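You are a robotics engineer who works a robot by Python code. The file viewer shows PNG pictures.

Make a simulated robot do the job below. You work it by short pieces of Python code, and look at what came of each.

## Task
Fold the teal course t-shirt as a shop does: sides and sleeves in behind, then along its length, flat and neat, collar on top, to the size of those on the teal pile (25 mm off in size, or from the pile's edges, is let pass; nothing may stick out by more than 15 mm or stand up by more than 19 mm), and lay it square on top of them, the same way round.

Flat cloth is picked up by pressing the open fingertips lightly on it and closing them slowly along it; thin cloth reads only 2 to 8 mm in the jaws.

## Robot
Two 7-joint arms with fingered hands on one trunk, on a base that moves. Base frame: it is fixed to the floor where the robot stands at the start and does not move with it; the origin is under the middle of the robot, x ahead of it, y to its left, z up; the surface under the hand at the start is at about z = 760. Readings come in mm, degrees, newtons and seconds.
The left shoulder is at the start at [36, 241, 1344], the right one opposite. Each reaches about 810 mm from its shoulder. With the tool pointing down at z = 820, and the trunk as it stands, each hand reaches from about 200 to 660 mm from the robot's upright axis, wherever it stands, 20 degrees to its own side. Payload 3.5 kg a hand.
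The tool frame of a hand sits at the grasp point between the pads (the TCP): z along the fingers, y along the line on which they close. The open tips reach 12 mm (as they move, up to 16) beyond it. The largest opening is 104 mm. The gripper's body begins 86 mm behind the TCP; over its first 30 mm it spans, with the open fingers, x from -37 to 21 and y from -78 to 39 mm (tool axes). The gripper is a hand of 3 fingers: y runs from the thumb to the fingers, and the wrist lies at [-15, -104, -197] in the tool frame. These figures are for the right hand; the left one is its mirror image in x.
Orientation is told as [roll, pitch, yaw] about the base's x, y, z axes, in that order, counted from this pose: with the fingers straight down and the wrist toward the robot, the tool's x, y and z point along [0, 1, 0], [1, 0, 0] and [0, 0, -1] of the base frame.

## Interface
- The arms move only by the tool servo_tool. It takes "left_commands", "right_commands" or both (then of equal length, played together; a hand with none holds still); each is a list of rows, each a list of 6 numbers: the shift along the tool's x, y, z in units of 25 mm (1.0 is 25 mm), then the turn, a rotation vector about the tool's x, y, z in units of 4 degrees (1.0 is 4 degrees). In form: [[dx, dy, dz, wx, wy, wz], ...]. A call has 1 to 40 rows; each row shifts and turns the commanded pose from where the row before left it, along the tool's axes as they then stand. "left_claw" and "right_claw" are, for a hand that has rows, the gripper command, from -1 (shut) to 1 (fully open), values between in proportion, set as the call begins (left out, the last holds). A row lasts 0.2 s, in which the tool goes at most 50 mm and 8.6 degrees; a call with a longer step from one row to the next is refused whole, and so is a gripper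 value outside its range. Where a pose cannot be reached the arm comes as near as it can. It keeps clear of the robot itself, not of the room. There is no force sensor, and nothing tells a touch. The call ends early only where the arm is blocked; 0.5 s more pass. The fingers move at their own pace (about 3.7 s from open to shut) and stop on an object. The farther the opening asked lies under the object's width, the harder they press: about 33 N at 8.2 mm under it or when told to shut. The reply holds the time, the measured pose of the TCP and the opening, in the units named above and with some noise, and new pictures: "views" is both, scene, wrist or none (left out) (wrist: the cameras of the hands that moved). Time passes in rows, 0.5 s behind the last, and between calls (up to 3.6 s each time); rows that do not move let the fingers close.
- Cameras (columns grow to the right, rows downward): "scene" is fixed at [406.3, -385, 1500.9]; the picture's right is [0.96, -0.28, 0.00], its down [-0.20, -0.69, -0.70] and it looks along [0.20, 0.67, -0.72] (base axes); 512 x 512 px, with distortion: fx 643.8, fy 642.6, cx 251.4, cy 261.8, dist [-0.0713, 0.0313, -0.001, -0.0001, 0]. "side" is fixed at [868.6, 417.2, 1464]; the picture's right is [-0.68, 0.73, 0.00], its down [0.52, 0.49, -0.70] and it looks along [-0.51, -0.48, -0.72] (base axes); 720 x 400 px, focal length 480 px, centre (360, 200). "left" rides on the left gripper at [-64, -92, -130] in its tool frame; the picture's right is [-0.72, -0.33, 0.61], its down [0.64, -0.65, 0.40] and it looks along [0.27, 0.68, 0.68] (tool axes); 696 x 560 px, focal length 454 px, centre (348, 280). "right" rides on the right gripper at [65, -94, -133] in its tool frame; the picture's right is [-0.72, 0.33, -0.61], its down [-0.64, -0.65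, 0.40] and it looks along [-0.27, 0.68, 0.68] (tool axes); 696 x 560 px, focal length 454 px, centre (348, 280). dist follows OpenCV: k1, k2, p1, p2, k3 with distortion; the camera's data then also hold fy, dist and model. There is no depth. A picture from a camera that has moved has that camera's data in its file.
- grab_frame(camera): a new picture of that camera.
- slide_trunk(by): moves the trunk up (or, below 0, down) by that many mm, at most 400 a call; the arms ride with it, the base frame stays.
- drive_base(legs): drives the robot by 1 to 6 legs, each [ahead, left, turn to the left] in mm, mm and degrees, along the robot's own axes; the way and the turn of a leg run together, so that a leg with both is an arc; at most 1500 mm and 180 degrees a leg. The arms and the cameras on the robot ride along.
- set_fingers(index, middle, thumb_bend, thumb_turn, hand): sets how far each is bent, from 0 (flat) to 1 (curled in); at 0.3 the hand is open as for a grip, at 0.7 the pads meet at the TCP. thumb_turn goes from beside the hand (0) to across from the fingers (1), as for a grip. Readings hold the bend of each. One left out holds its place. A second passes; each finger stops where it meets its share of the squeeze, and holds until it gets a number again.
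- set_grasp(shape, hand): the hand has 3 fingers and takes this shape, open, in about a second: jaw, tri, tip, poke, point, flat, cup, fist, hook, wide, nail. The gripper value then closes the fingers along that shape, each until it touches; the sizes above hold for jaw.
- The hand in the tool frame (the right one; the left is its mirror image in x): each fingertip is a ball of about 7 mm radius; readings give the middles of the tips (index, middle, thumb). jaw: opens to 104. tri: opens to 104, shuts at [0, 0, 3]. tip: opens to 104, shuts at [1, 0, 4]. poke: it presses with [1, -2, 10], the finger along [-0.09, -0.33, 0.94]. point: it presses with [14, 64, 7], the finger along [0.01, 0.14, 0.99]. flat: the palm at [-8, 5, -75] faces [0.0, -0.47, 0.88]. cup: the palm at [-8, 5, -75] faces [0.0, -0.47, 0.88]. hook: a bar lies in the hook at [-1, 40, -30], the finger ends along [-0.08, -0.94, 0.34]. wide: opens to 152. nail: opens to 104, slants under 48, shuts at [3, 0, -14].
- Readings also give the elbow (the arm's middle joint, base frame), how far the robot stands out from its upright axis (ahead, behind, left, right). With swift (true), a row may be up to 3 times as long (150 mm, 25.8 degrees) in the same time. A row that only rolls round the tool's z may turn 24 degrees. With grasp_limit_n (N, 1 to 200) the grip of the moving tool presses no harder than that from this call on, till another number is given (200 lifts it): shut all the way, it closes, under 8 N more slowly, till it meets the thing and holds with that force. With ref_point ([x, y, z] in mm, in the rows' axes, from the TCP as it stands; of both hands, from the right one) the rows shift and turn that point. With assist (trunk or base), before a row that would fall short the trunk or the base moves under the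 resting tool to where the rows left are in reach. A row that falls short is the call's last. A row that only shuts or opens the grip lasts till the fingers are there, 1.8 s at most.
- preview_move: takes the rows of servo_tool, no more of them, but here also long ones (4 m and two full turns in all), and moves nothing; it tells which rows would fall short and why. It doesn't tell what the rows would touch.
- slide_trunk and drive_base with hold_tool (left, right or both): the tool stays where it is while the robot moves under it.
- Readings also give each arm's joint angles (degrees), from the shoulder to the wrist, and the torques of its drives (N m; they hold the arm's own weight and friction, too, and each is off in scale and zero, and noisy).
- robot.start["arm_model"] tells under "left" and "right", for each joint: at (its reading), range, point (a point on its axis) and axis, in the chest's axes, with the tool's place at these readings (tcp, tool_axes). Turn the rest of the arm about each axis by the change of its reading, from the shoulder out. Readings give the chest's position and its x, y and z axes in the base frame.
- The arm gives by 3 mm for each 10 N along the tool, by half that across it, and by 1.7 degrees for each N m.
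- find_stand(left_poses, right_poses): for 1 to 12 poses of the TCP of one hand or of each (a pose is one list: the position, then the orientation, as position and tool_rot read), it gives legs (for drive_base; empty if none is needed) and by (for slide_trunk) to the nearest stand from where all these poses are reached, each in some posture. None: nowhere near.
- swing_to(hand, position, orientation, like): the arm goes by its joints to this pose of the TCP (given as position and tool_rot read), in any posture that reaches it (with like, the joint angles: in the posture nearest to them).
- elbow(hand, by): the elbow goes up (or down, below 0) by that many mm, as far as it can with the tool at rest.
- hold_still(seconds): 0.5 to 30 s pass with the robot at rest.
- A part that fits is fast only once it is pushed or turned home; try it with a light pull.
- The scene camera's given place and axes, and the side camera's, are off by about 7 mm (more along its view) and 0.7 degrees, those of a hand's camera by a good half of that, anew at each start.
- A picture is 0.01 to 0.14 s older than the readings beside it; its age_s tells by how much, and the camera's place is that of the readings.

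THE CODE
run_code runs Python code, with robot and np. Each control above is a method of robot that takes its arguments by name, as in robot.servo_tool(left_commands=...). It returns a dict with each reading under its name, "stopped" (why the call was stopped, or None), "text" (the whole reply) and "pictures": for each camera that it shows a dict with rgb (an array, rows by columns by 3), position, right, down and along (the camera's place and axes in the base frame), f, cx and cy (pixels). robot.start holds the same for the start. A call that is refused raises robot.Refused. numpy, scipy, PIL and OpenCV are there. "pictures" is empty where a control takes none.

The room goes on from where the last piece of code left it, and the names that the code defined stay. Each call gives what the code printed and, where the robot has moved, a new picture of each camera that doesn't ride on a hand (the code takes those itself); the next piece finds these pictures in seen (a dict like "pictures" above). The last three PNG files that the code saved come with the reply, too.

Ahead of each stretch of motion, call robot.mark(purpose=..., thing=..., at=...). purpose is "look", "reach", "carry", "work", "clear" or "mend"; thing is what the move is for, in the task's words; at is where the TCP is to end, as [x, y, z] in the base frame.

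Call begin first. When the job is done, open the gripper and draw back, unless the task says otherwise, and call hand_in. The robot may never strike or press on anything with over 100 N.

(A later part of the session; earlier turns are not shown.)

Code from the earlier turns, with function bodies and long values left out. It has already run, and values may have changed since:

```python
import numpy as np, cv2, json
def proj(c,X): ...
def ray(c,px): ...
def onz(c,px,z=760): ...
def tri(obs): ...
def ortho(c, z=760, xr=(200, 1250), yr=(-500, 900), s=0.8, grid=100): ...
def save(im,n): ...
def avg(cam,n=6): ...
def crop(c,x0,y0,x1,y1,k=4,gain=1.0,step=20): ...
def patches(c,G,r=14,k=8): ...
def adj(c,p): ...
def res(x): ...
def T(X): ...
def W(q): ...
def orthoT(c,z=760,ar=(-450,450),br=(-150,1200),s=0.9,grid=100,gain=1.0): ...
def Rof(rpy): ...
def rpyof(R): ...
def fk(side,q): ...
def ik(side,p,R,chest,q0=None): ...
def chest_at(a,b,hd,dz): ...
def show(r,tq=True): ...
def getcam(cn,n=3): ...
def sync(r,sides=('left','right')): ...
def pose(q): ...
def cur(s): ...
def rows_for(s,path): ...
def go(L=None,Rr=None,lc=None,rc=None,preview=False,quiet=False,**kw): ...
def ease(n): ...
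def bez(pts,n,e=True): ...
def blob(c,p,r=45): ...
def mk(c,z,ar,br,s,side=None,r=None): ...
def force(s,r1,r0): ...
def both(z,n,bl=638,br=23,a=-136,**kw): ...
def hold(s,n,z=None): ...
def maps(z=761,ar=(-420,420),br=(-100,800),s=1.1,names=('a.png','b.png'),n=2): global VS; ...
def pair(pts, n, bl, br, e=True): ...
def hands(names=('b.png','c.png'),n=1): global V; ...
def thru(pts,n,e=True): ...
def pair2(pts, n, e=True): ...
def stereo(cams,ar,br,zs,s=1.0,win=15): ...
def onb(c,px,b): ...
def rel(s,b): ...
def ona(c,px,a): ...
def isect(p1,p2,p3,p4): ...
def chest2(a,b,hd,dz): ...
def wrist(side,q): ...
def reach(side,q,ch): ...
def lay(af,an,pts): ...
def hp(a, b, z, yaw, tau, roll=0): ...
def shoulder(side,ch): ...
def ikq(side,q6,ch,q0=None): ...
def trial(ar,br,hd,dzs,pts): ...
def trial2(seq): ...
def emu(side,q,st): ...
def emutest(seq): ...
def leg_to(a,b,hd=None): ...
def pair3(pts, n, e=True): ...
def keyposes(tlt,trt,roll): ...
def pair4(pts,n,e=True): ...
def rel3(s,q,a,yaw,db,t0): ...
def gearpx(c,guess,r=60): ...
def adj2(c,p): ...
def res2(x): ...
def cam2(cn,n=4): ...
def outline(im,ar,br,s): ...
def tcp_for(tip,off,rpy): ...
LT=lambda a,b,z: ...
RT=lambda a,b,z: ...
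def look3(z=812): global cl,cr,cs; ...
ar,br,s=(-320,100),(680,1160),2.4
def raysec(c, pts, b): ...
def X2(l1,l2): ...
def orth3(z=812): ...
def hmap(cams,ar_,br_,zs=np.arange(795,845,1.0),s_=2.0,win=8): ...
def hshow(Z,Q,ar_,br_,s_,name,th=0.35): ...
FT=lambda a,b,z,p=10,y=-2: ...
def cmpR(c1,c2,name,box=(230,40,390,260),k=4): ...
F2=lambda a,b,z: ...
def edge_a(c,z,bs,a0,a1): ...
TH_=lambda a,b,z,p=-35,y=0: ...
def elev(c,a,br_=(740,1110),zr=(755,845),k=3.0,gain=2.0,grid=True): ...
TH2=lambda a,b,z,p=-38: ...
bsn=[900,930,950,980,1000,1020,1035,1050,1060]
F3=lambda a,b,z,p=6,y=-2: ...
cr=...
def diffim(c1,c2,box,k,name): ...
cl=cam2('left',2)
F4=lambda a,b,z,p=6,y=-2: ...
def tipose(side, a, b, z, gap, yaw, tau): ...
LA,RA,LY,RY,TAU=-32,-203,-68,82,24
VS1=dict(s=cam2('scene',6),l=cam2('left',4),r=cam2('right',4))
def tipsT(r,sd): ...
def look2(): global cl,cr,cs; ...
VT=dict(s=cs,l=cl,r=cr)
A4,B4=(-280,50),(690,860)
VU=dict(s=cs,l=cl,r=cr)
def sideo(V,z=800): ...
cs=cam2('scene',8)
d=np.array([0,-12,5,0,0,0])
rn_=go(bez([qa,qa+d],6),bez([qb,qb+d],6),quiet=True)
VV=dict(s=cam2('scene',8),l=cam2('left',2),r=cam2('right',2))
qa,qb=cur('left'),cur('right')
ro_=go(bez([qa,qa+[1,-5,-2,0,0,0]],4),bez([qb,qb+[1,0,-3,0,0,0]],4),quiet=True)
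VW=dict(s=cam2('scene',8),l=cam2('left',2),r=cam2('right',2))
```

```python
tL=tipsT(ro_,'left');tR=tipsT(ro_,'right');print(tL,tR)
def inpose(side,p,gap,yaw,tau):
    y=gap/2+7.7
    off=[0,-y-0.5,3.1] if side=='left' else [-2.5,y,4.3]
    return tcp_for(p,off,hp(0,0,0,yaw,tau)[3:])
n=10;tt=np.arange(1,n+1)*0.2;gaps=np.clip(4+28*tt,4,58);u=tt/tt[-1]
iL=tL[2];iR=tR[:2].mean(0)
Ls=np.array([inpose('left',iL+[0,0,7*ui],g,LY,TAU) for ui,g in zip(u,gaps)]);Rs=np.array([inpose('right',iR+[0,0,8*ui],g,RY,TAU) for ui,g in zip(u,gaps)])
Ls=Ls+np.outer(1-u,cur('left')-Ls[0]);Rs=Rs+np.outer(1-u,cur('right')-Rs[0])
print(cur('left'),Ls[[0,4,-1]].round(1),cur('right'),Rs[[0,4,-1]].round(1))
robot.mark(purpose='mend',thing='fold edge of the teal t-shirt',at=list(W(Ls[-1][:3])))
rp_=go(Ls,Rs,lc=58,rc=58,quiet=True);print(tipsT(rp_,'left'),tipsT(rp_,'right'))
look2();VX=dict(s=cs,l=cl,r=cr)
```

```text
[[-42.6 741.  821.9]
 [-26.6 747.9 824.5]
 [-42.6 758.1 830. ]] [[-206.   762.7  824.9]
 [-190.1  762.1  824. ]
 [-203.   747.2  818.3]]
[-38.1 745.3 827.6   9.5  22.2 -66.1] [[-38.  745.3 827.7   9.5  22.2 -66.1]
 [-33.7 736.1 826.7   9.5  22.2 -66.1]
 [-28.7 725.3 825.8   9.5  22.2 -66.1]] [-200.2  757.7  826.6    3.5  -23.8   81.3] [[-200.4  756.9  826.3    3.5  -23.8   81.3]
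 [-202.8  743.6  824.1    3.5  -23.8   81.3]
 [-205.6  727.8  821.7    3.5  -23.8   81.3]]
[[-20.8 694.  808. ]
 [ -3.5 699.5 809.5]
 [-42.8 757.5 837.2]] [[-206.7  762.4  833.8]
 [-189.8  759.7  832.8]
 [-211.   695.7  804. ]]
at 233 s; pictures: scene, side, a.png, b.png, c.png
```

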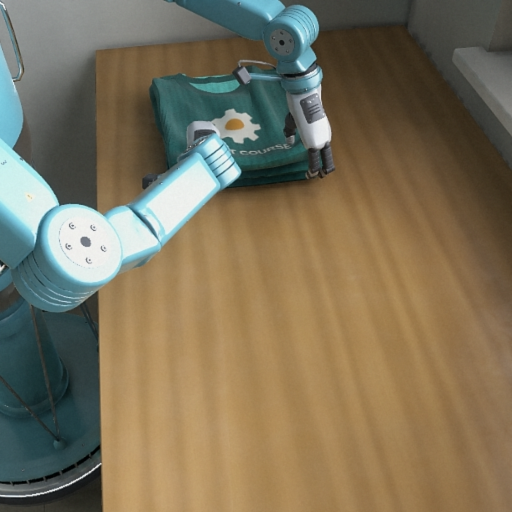

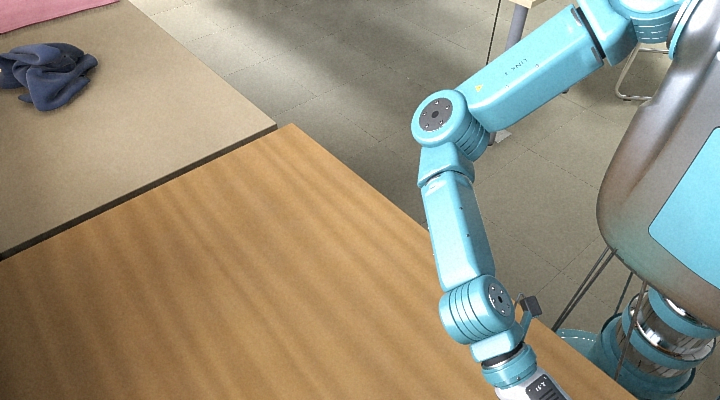

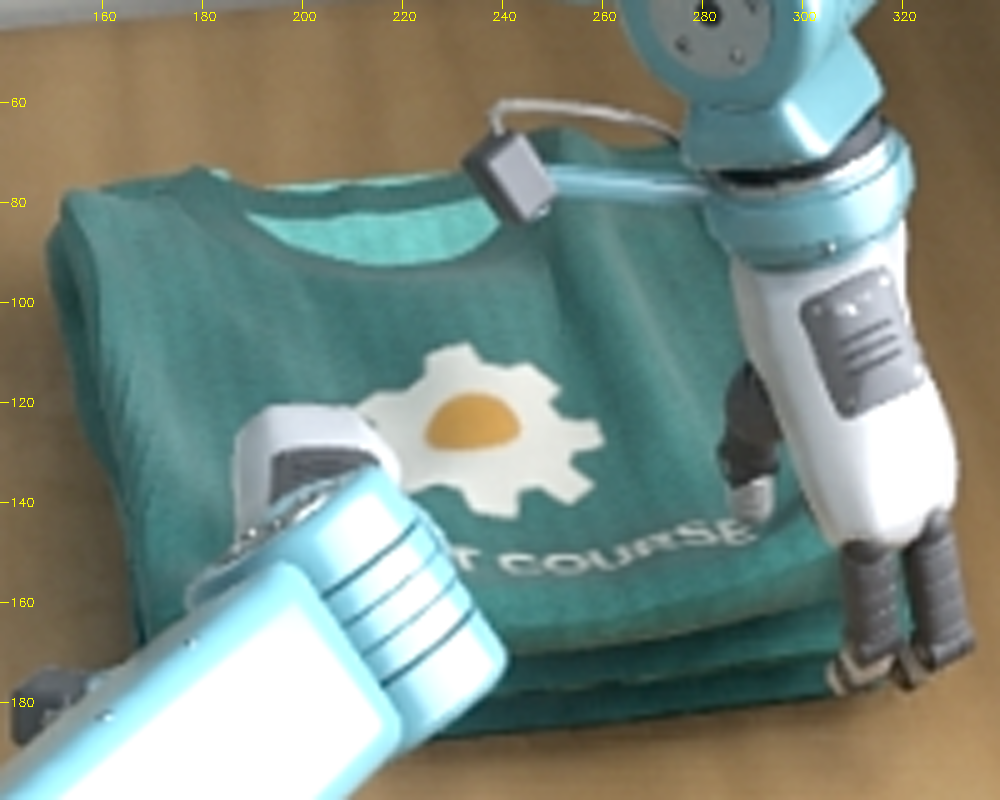

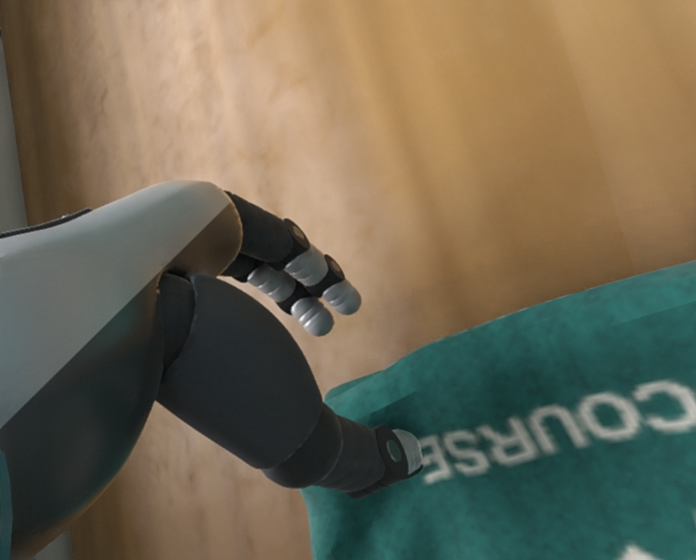

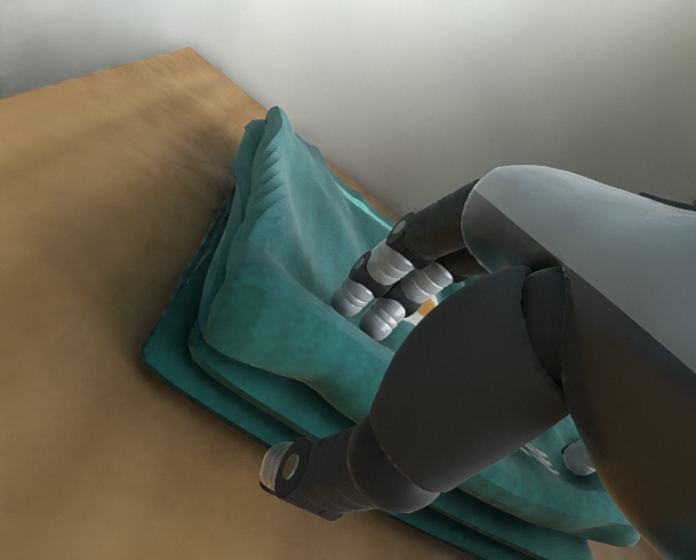

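```python
VX['l']=cam2('left',5);VX['r']=cam2('right',5)
qa,qb=cur('left'),cur('right')
rq_=go(bez([qa,qa+[-8,-5,25,0,0,0],qa+[-30,5,45,0,0,0]],6),bez([qb,qb+[-2,-5,25,0,0,0],qb+[-25,-10,45,0,0,0]],6),quiet=True)
VY=dict(s=cam2('scene',6),l=cam2('left',5),r=cam2('right',5))
A5,B5=(-280,50),(690,900)
Z1,Q1=hmap([VX['l'],VY['l']],A5,B5,zs=np.arange(785,850,1.0),win=7);Z2,Q2=hmap([VX['r'],VY['r']],A5,B5,zs=np.arange(785,850,1.0),win=7)
Zm=np.where(Q1>Q2,Z1,Z2);Qm=np.maximum(Q1,Q2);hshow(Zm,Qm,A5,B5,2.0,'a.png',0.4)
save(np.hstack([outline(orthoT(VY['l'],815,A4,B4,3,50,1.3),A4,B4,3),outline(orthoT(VY['r'],815,A4,B4,3,50,1.1),A4,B4,3)]),'b.png')
save(VY['r']['rgb'],'c.png');print(T(VY['l']['position']),T(VY['r']['position']))
```

```text
[-158.1  735.6 1023.8] [-305.5  589.5  953.6]
at 235 s; pictures: scene, side, a.png, b.png, c.png
```

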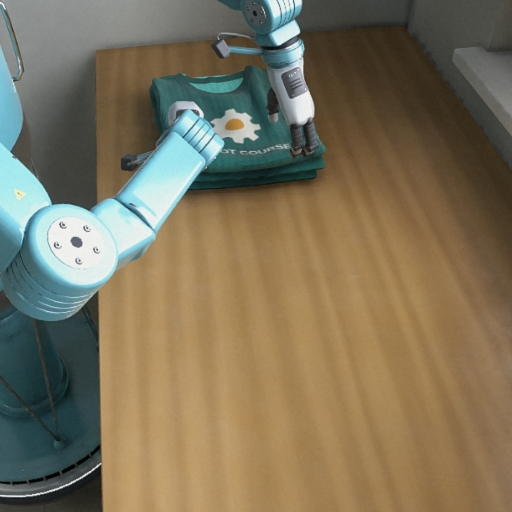

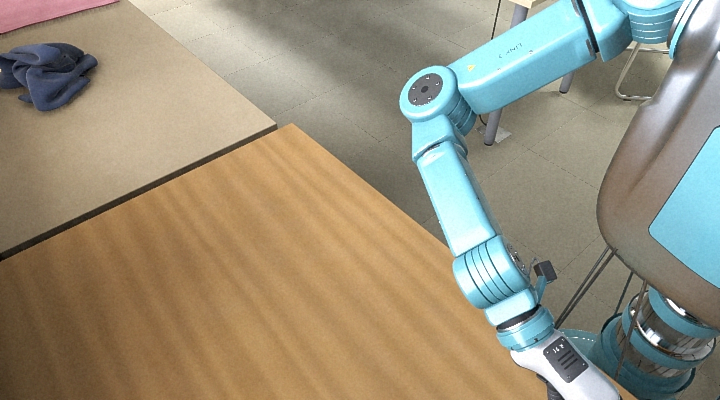

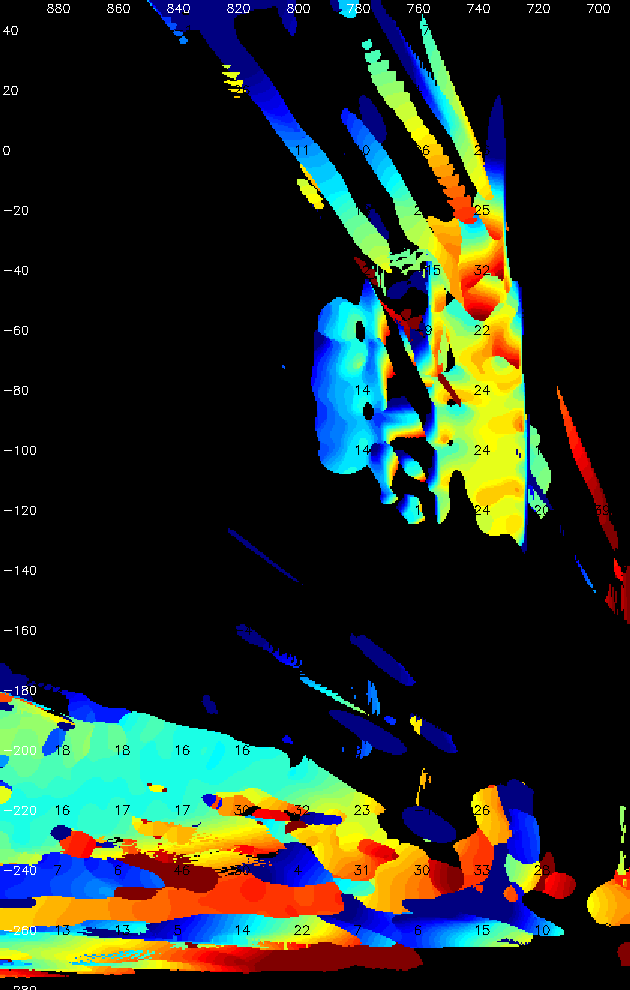

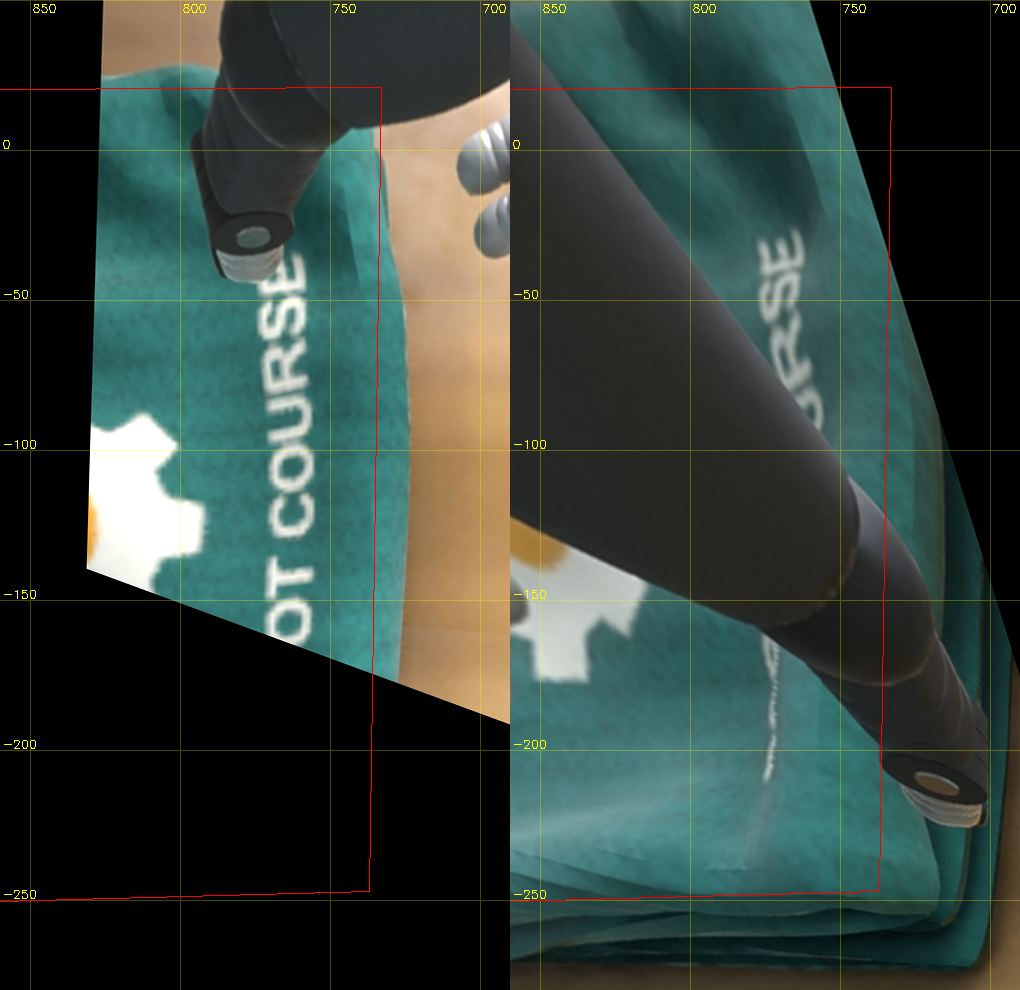

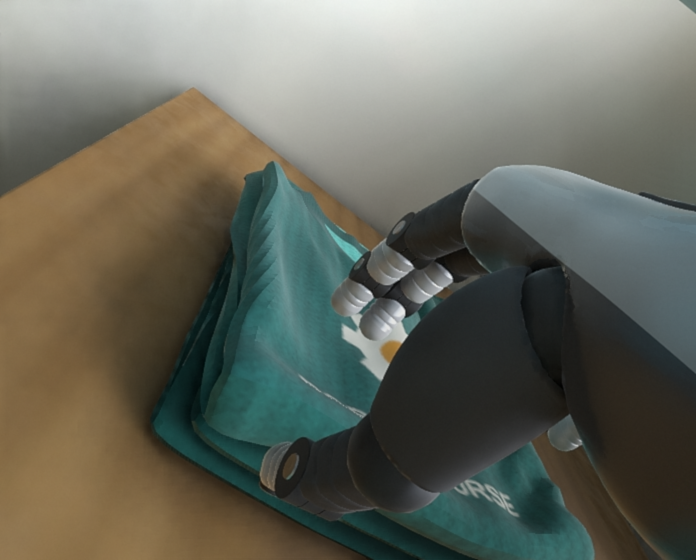

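```python
IL=lambda a,b,z:inpose('left',np.array([a,b,z]),58,LY,TAU);IR=lambda a,b,z:inpose('right',np.array([a,b,z]),58,RY,TAU)
def hop(f,p0,p1,up=30,n=7): return bez([f(*p0),f(p0[0],p0[1],p0[2]+up*1.3),f(p1[0],p1[1],p1[2]+up*1.3),f(*p1)],n)
PL=[(-75,740,822),(-36,743,822),(2,750,822)];PR=[(-234,750,822),(-198,747,822),(-160,745,823)]
Lp=np.r_[bez([cur('left'),IL(-75,742,860),IL(*PL[0])],7),hop(IL,PL[0],PL[1],24,8),hop(IL,PL[1],PL[2],24,8),bez([IL(*PL[2]),IL(2,750,865),IL(-25,770,885)],6)]
Rp=np.r_[bez([cur('right'),IR(-234,750,860),IR(*PR[0])],7),hop(IR,PR[0],PR[1],24,8),hop(IR,PR[1],PR[2],24,8),bez([IR(*PR[2]),IR(-160,745,865),IR(-205,740,885)],6)]
x=go(Lp,Rp,preview=True)
if 'every row' in x['text']:
    robot.mark(purpose='mend',thing='puffed fold edge of the teal t-shirt',at=list(W(Lp[22][:3])))
    rr_=go(Lp,Rp)
    VZ=dict(s=cam2('scene',6),l=cam2('left',5),r=cam2('right',5))
    save(crop(VZ['s'],140,40,340,200,5,1.2),'a.png');save(VZ['l']['rgb'],'b.png');save(VZ['r']['rgb'],'c.png')
```

```text
left hand would fall short: row 13, 14, 18, 19, 20, 21, 22, 23 (row 13: the arm is stretched; short by 5.0 mm and 0.0 degrees; another posture of the arm reaches the last pose; with assist the robot looks for a place from which the rows are in reach)
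left fingertips at the last pose, as now bent (base frame): [[767.0, 440.0, 855.0], [784.0, 443.0, 858.0], [752.0, 506.0, 885.0]]
right fingertips at the last pose, as now bent (base frame): [[560.0, 498.0, 886.0], [577.0, 494.0, 885.0], [549.0, 431.0, 857.0]]
at 235 s; pictures: scene, side
```

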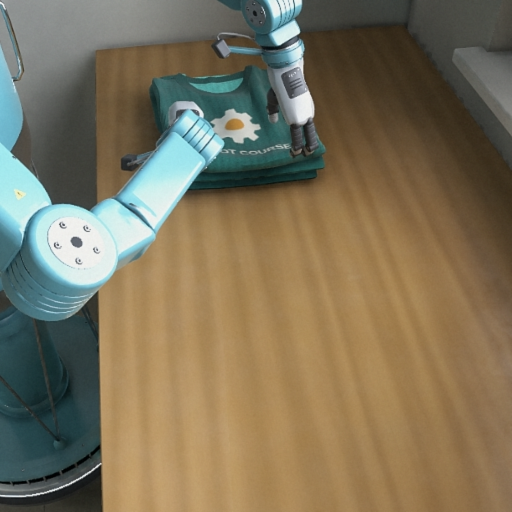

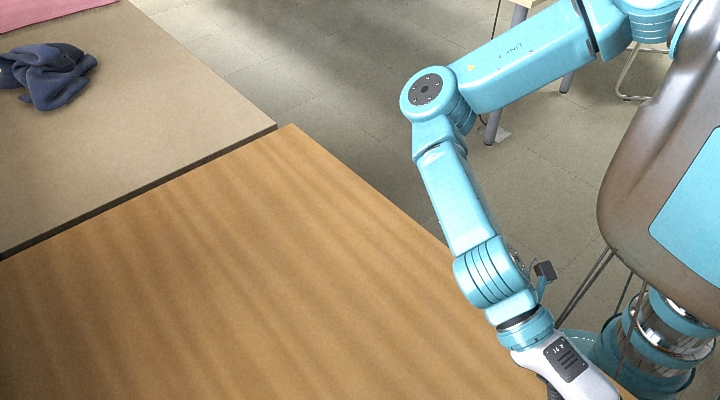

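```python
IL=lambda a,b,z,y=-25:tcp_for([a,b,z],[2.4,36,4],[0,12,y])
PL=[(2,750,822),(-36,743,822),(-75,740,822)];PR=[(-160,745,823),(-198,747,822),(-234,750,822)]
Lp=np.r_[bez([cur('left'),IL(0,755,890),IL(2,750,865),IL(*PL[0])],12),hop(IL,PL[0],PL[1],24,7),hop(IL,PL[1],PL[2],24,7),bez([IL(*PL[2]),IL(-75,740,865),IL(-50,790,885,-15)],7)]
Rp=np.r_[bez([cur('right'),IR(-165,745,865),IR(*PR[0])],7),hop(IR,PR[0],PR[1],24,7),hop(IR,PR[1],PR[2],24,7)]
Rend=np.array([-300,600,925,0,-15,60.])
Rp=np.r_[Rp,bez([IR(*PR[2]),IR(-236,745,890),Rend],12)]
x=go(Lp,Rp,preview=True)
if 'every row' in x['text']:
    robot.mark(purpose='mend',thing='puffed fold edge of the teal t-shirt',at=list(W(Lp[25][:3])))
    rr_=go(Lp,Rp)
    VZ=dict(s=cam2('scene',6),l=cam2('left',5),r=cam2('right',5))
    save(crop(VZ['s'],140,40,340,200,5,1.2),'a.png');save(VZ['l']['rgb'],'b.png');save(VZ['r']['rgb'],'c.png')
```

```text
every row is in reach
left fingertips at the last pose, as now bent (base frame): [[727.0, 521.0, 885.0], [734.0, 536.0, 884.0], [662.0, 552.0, 901.0]]
right fingertips at the last pose, as now bent (base frame): [[476.0, 400.0, 931.0], [490.0, 390.0, 931.0], [439.0, 340.0, 913.0]]
t 242.1 stopped None base [149.9, 524.1, -6.7]
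left T [-83.6 796.8 896.3] rot [0.2, 11.8, -21.4] gap 58.4 tips [[-6.5, 35.5, 3.3], [11.6, 36.8, 4.1], [-0.4, -37.5, 2.3]]
   q [81.3, 25.8, -87.7, 89.0, 56.0, -69.5, 53.3] tq [13.72, -0.44, 5.71, 1.05, -0.29, 0.25, 0.0]
right T [-300.2  599.9  925.1] rot [0.2, -15.1, 53.5] gap 59.5 tips [[6.0, 36.4, 3.8], [-11.1, 36.0, 3.6], [-0.2, -36.5, 3.8]]
   q [38.1, 67.9, -61.0, 143.1, 45.1, -38.5, 15.3] tq [4.74, 5.27, 4.29, 2.99, 0.08, 0.67, 0.01]
left err [ 0.2  0.3 -0.1]
right err [-0.2 -0.1  0.1]
at 242 s; pictures: scene, side, a.png, b.png, c.png
```

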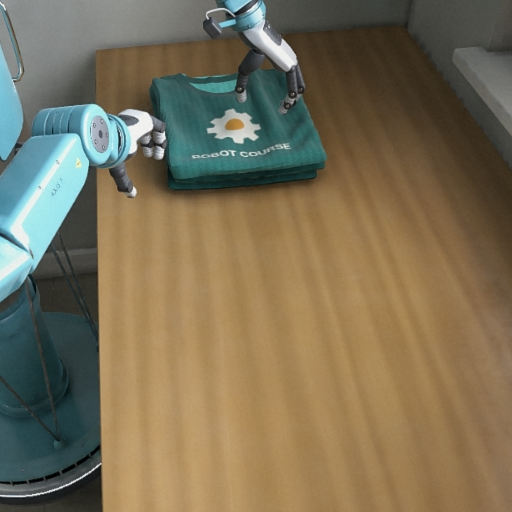

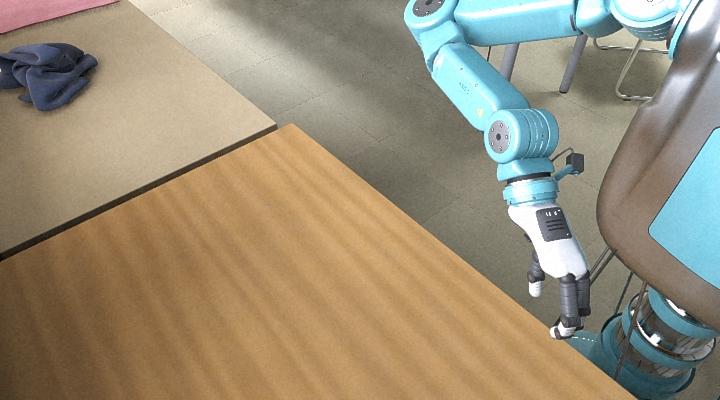

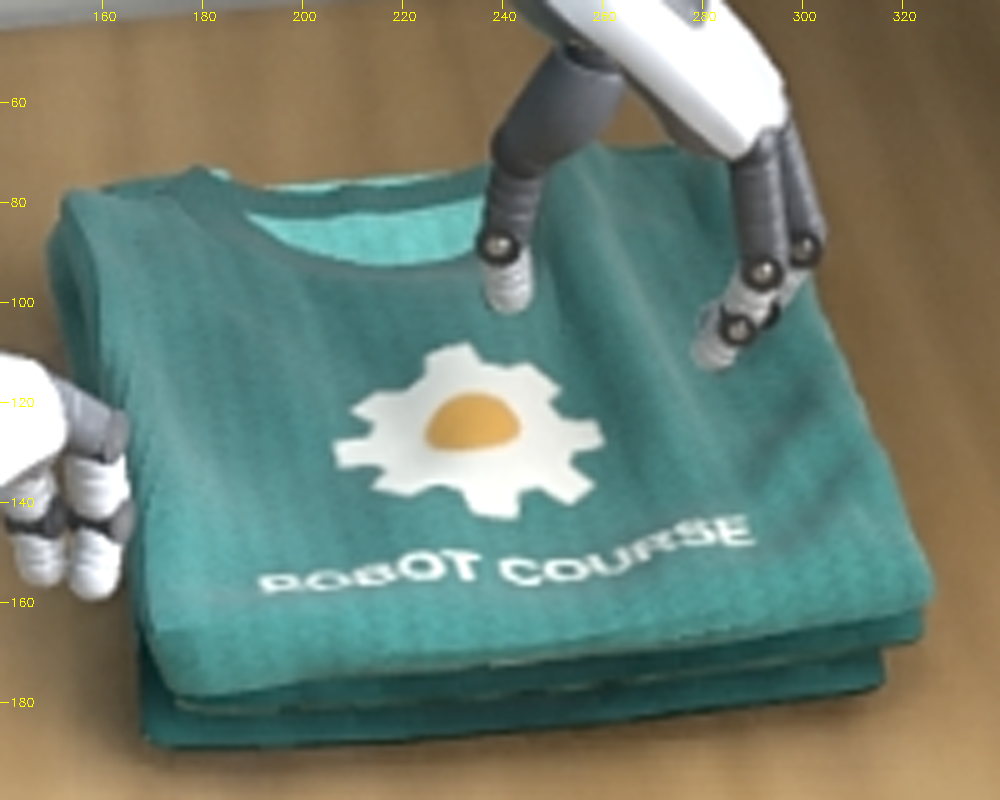

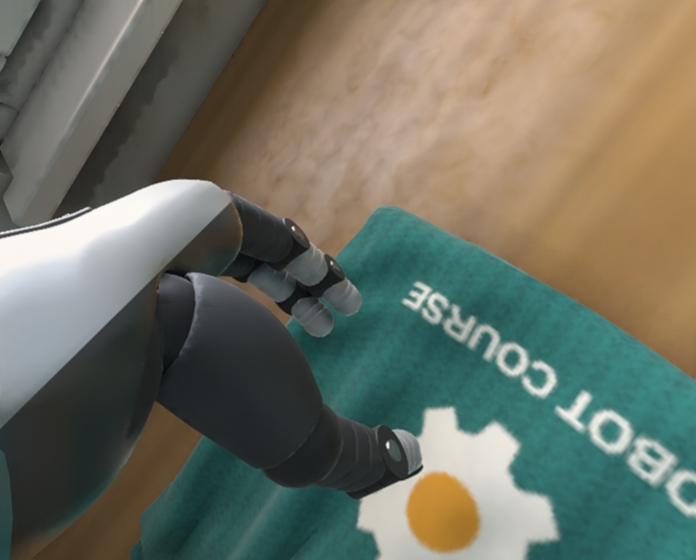

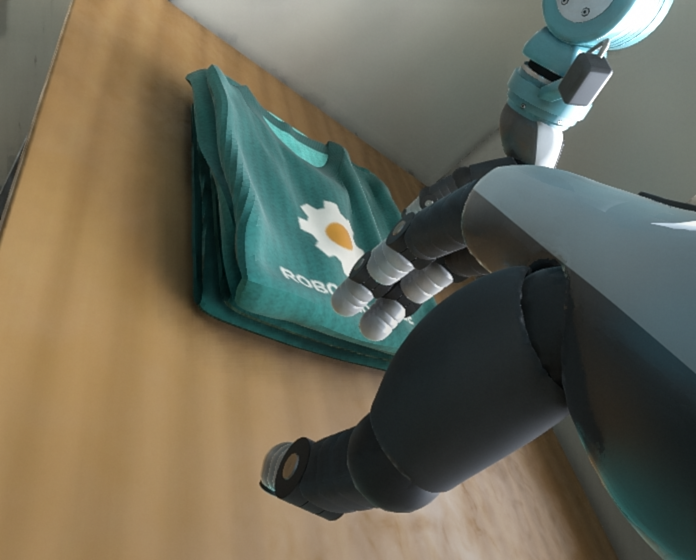

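```python
q=cur('left');m1=np.array([-40,865,895,0,12,-10.]);m2=np.array([35,1015,880,0,12,-4.])
robot.mark(purpose='mend',thing='far shoulder of the teal t-shirt',at=list(W(m2[:3])))
x=go(np.r_[bez([q,m1],5),bez([m1,m2],8)],None,preview=True)
go(bez([q,m1],5),None,lc=92,quiet=True);Va=dict(l=cam2('left',6))
Z,Q=hmap([VZ['l'],Va['l']],A5,B5,zs=np.arange(790,850,1.0),win=7);hshow(Z,Q,A5,B5,2.0,'a.png',0.4)
if 'every row' in x['text']:
    rs_=go(bez([m1,m2],8),None,quiet=True);print(T(rs_['left_elbow']))
Vb=dict(l=cam2('left',6),s=cam2('scene',6),r=cam2('right',5));print(T(Vb['l']['position']))
save(Vb['l']['rgb'],'b.png');save(outline(orthoT(Vb['s'],812,ar,br,s,50,1.3),ar,br,s),'c.png')
```

```text
every row is in reach
left fingertips at the last pose, as now bent (base frame): [[872.0, 731.0, 869.0], [876.0, 747.0, 868.0], [803.0, 750.0, 885.0]]
[-295.  1084.7 1141.9]
[ -37.8  951.8 1036. ]
at 246 s; pictures: scene, side, a.png, b.png, c.png
```

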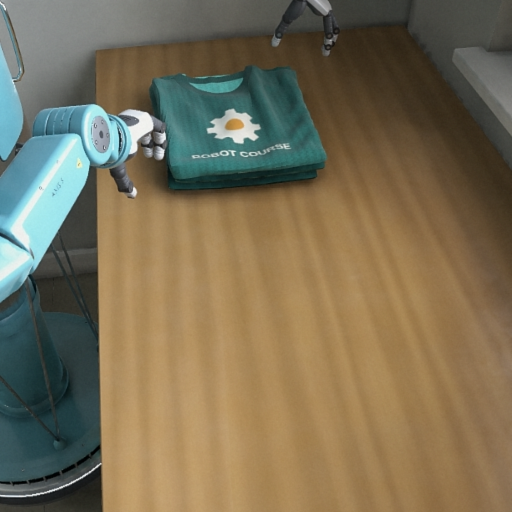

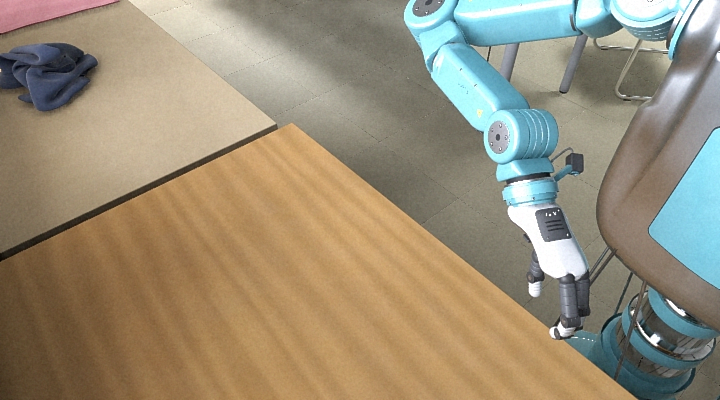

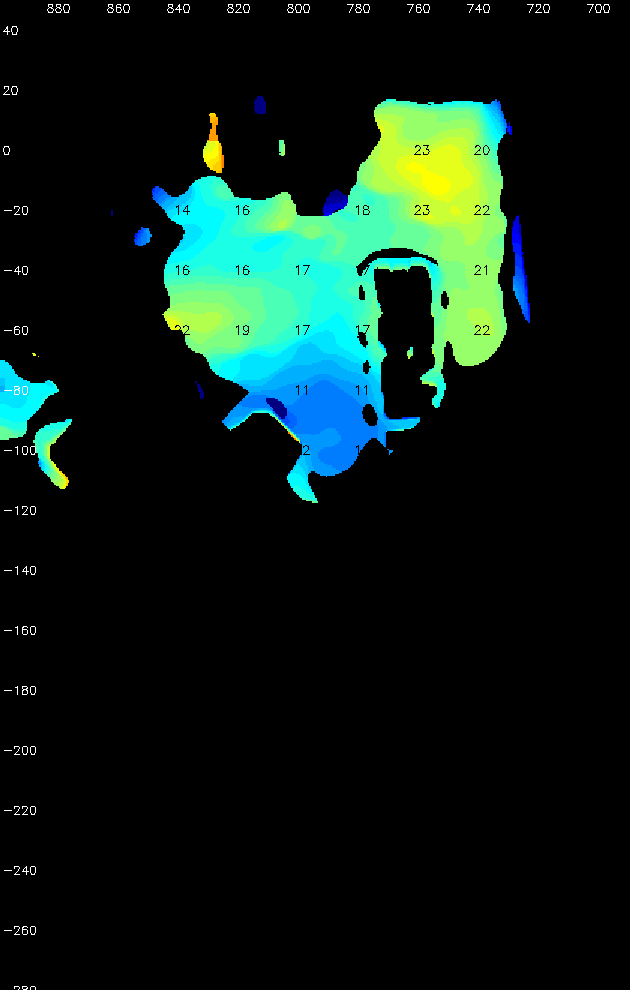

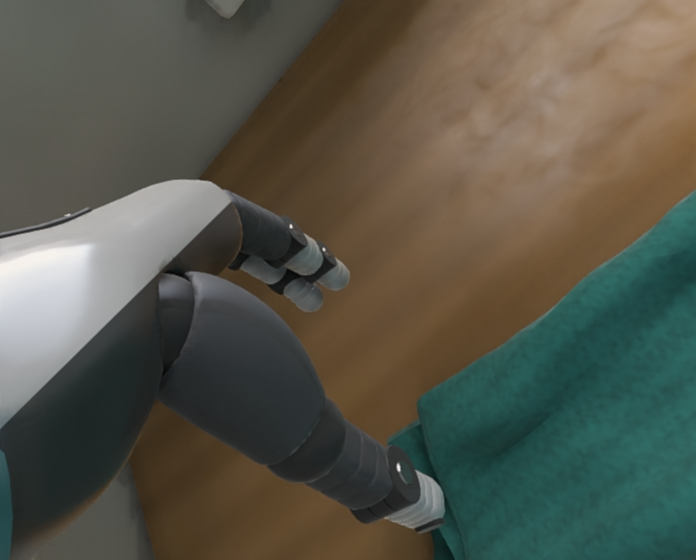

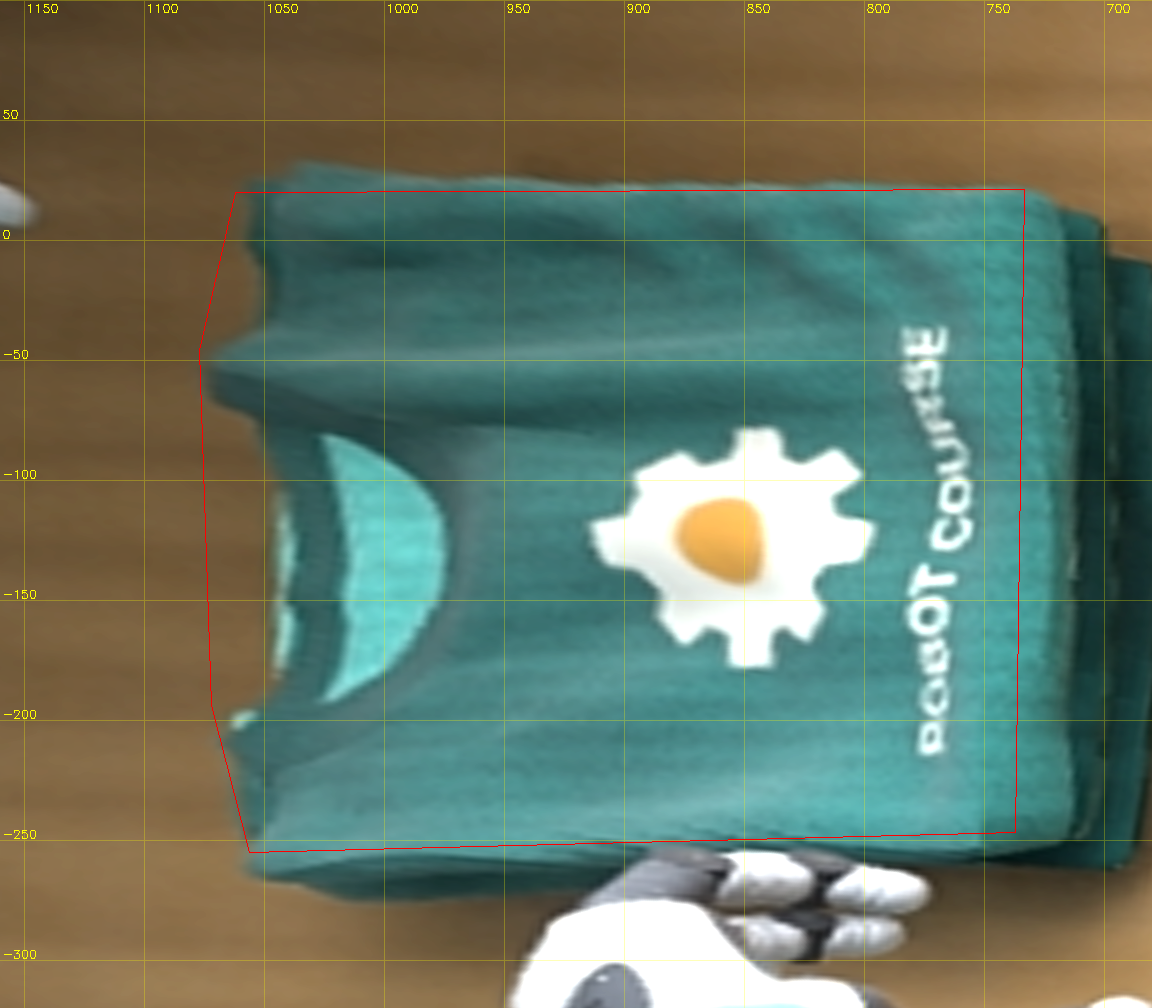

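```python
A6,B6=(-110,60),(860,1100)
save(np.vstack([outline(orthoT(Vb['l'],815,A6,B6,3.5,20,1.7),A6,B6,3.5)]),'a.png')
print(edge_a(Vb['l'],815,[900,930,960,980,1000,1010,1020,1030,1040],0,50))
print(edge_a(Vb['s'],815,[760,800,850,900,930,960,980,1000,1010,1020,1030,1040,1048],0,50))
X_,e_=tri([(Vb['l'],(387,441)),(Vb['s'],proj(Vb['s'],W([25,1056,812])[None])[0])]);print('hem far corner',T(X_),e_)
save(crop(Vb['s'],140,50,320,130,6,1.3),'b.png');save(crop(Vb['r'],150,40,450,380,3,1.3),'c.png')
```

```text
[17.5, 20.0, 20.2, 22.5, 25.2, 27.2, 28.5, 21.0, 22.2]
[19.8, 22.5, 21.5, 21.5, 22.8, 23.2, 23.5, 26.8, 28.2, 30.2, 29.8, 24.2, 23.8]
hem far corner [  22.9 1049.4  815.6] [array([-0.5, -0.8]), array([-0.2,  0.1])]
at 246 s; pictures: a.png, b.png, c.png
```

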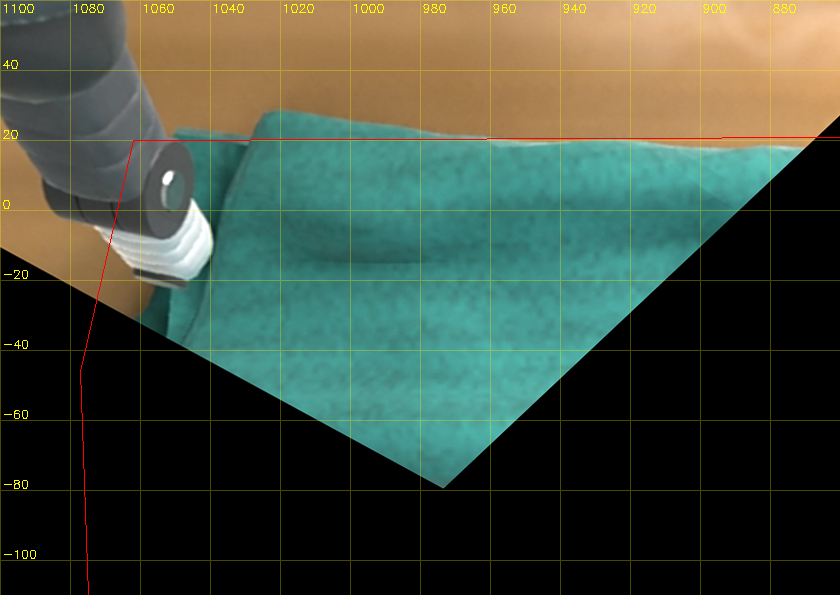

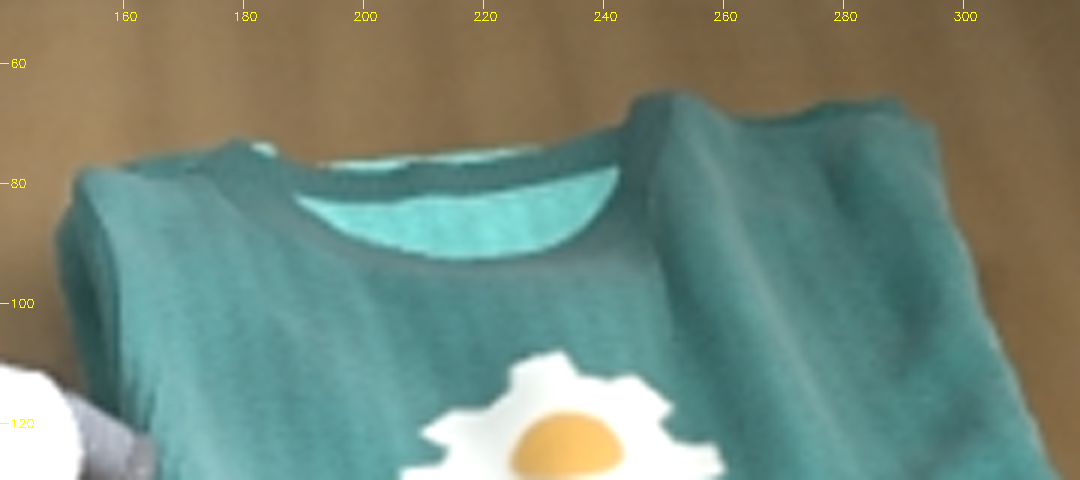

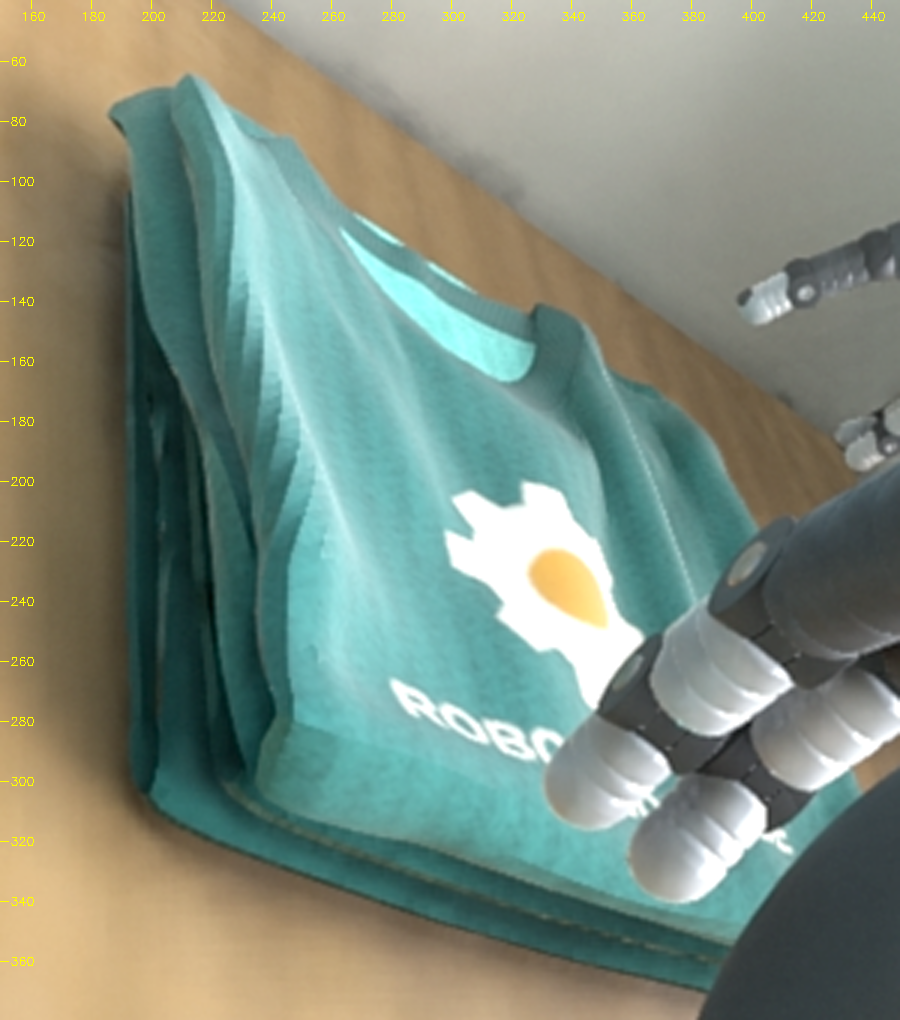

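```python
A7,B7=(-150,50),(780,1090)
Z,Q=hmap([Va['l'],Vb['l']],A7,B7,win=7);hshow(Z,Q,A7,B7,2.0,'a.png',0.35)
save(outline(orthoT(Va['l'],820,(-200,50),(700,1100),2.6,50,1.4),(-200,50),(700,1100),2.6),'b.png');print(T(Va['l']['position']))
```

```text
[-118.6  810.3 1050.7]
at 246 s; pictures: a.png, b.png
```

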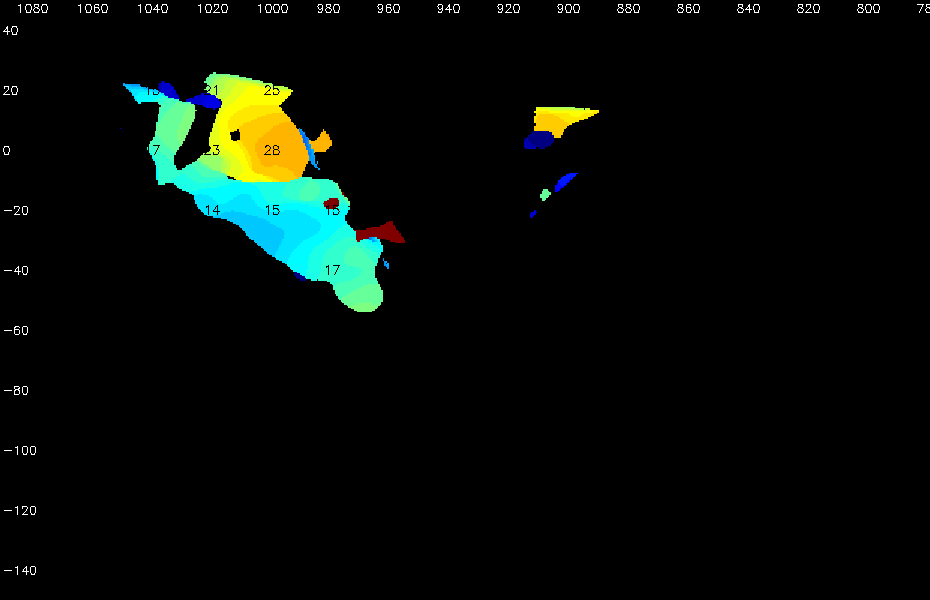

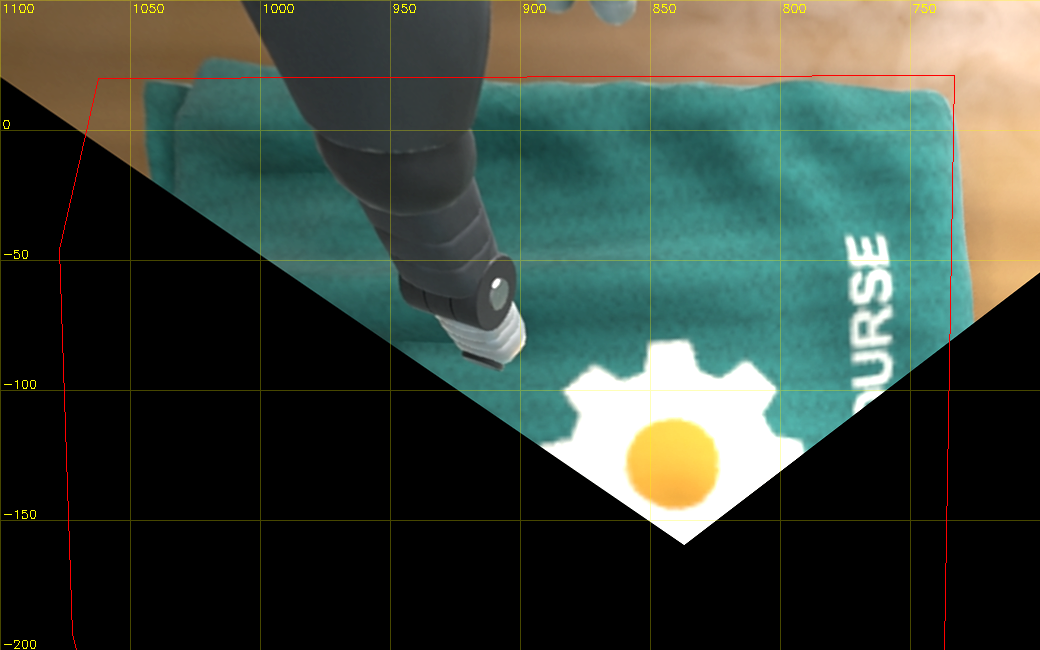

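```python
q=cur('left');m3=np.array([-95,985,900,0,6,-2.])
robot.mark(purpose='mend',thing='near hem flap of the teal t-shirt',at=list(W([-250,1030,885])))
r_=go(bez([q,m3],8),None,quiet=True);print(T(r_['left_elbow']));Vc=dict(l=cam2('left',6))
r_=robot.drive_base(legs=[leg_to(-715,680)]);r_=robot.hold_still(seconds=0.5);sync(r_);print(T([*r_['robot x, y, heading'][:2],0]),cur('left'),T(r_['left_elbow']))
Vd=dict(l=cam2('left',6))
m4=np.array([-245,1035,880,0,0,0.])
rt_=go(bez([cur('left'),m4],8),None,lc=70,quiet=True);print(T(rt_['left_elbow']))
Ve=dict(l=cam2('left',6),s=cam2('scene',6),r=cam2('right',5))
A8,B8=(-295,-130),(950,1110)
save(np.hstack([outline(orthoT(V['l'],805,A8,B8,3.5,20,1.6),A8,B8,3.5) for V in (Vd,Ve)]),'a.png');save(Ve['l']['rgb'],'b.png');save(Vd['l']['rgb'],'c.png')
print(T(Vd['l']['position']),T(Ve['l']['position']))
```

```text
[-378.5 1192.  1150. ]
[-715.3  675.8    0. ] [-184.2  944.9  900.1    0.     6.    -2.1] [-468.6 1151.7 1150. ]
[-564.1 1205.4 1169. ]
[-271.   880.2 1048.1] [-343.9  968.1 1018.6]
at 252 s; pictures: scene, side, a.png, b.png, c.png
```

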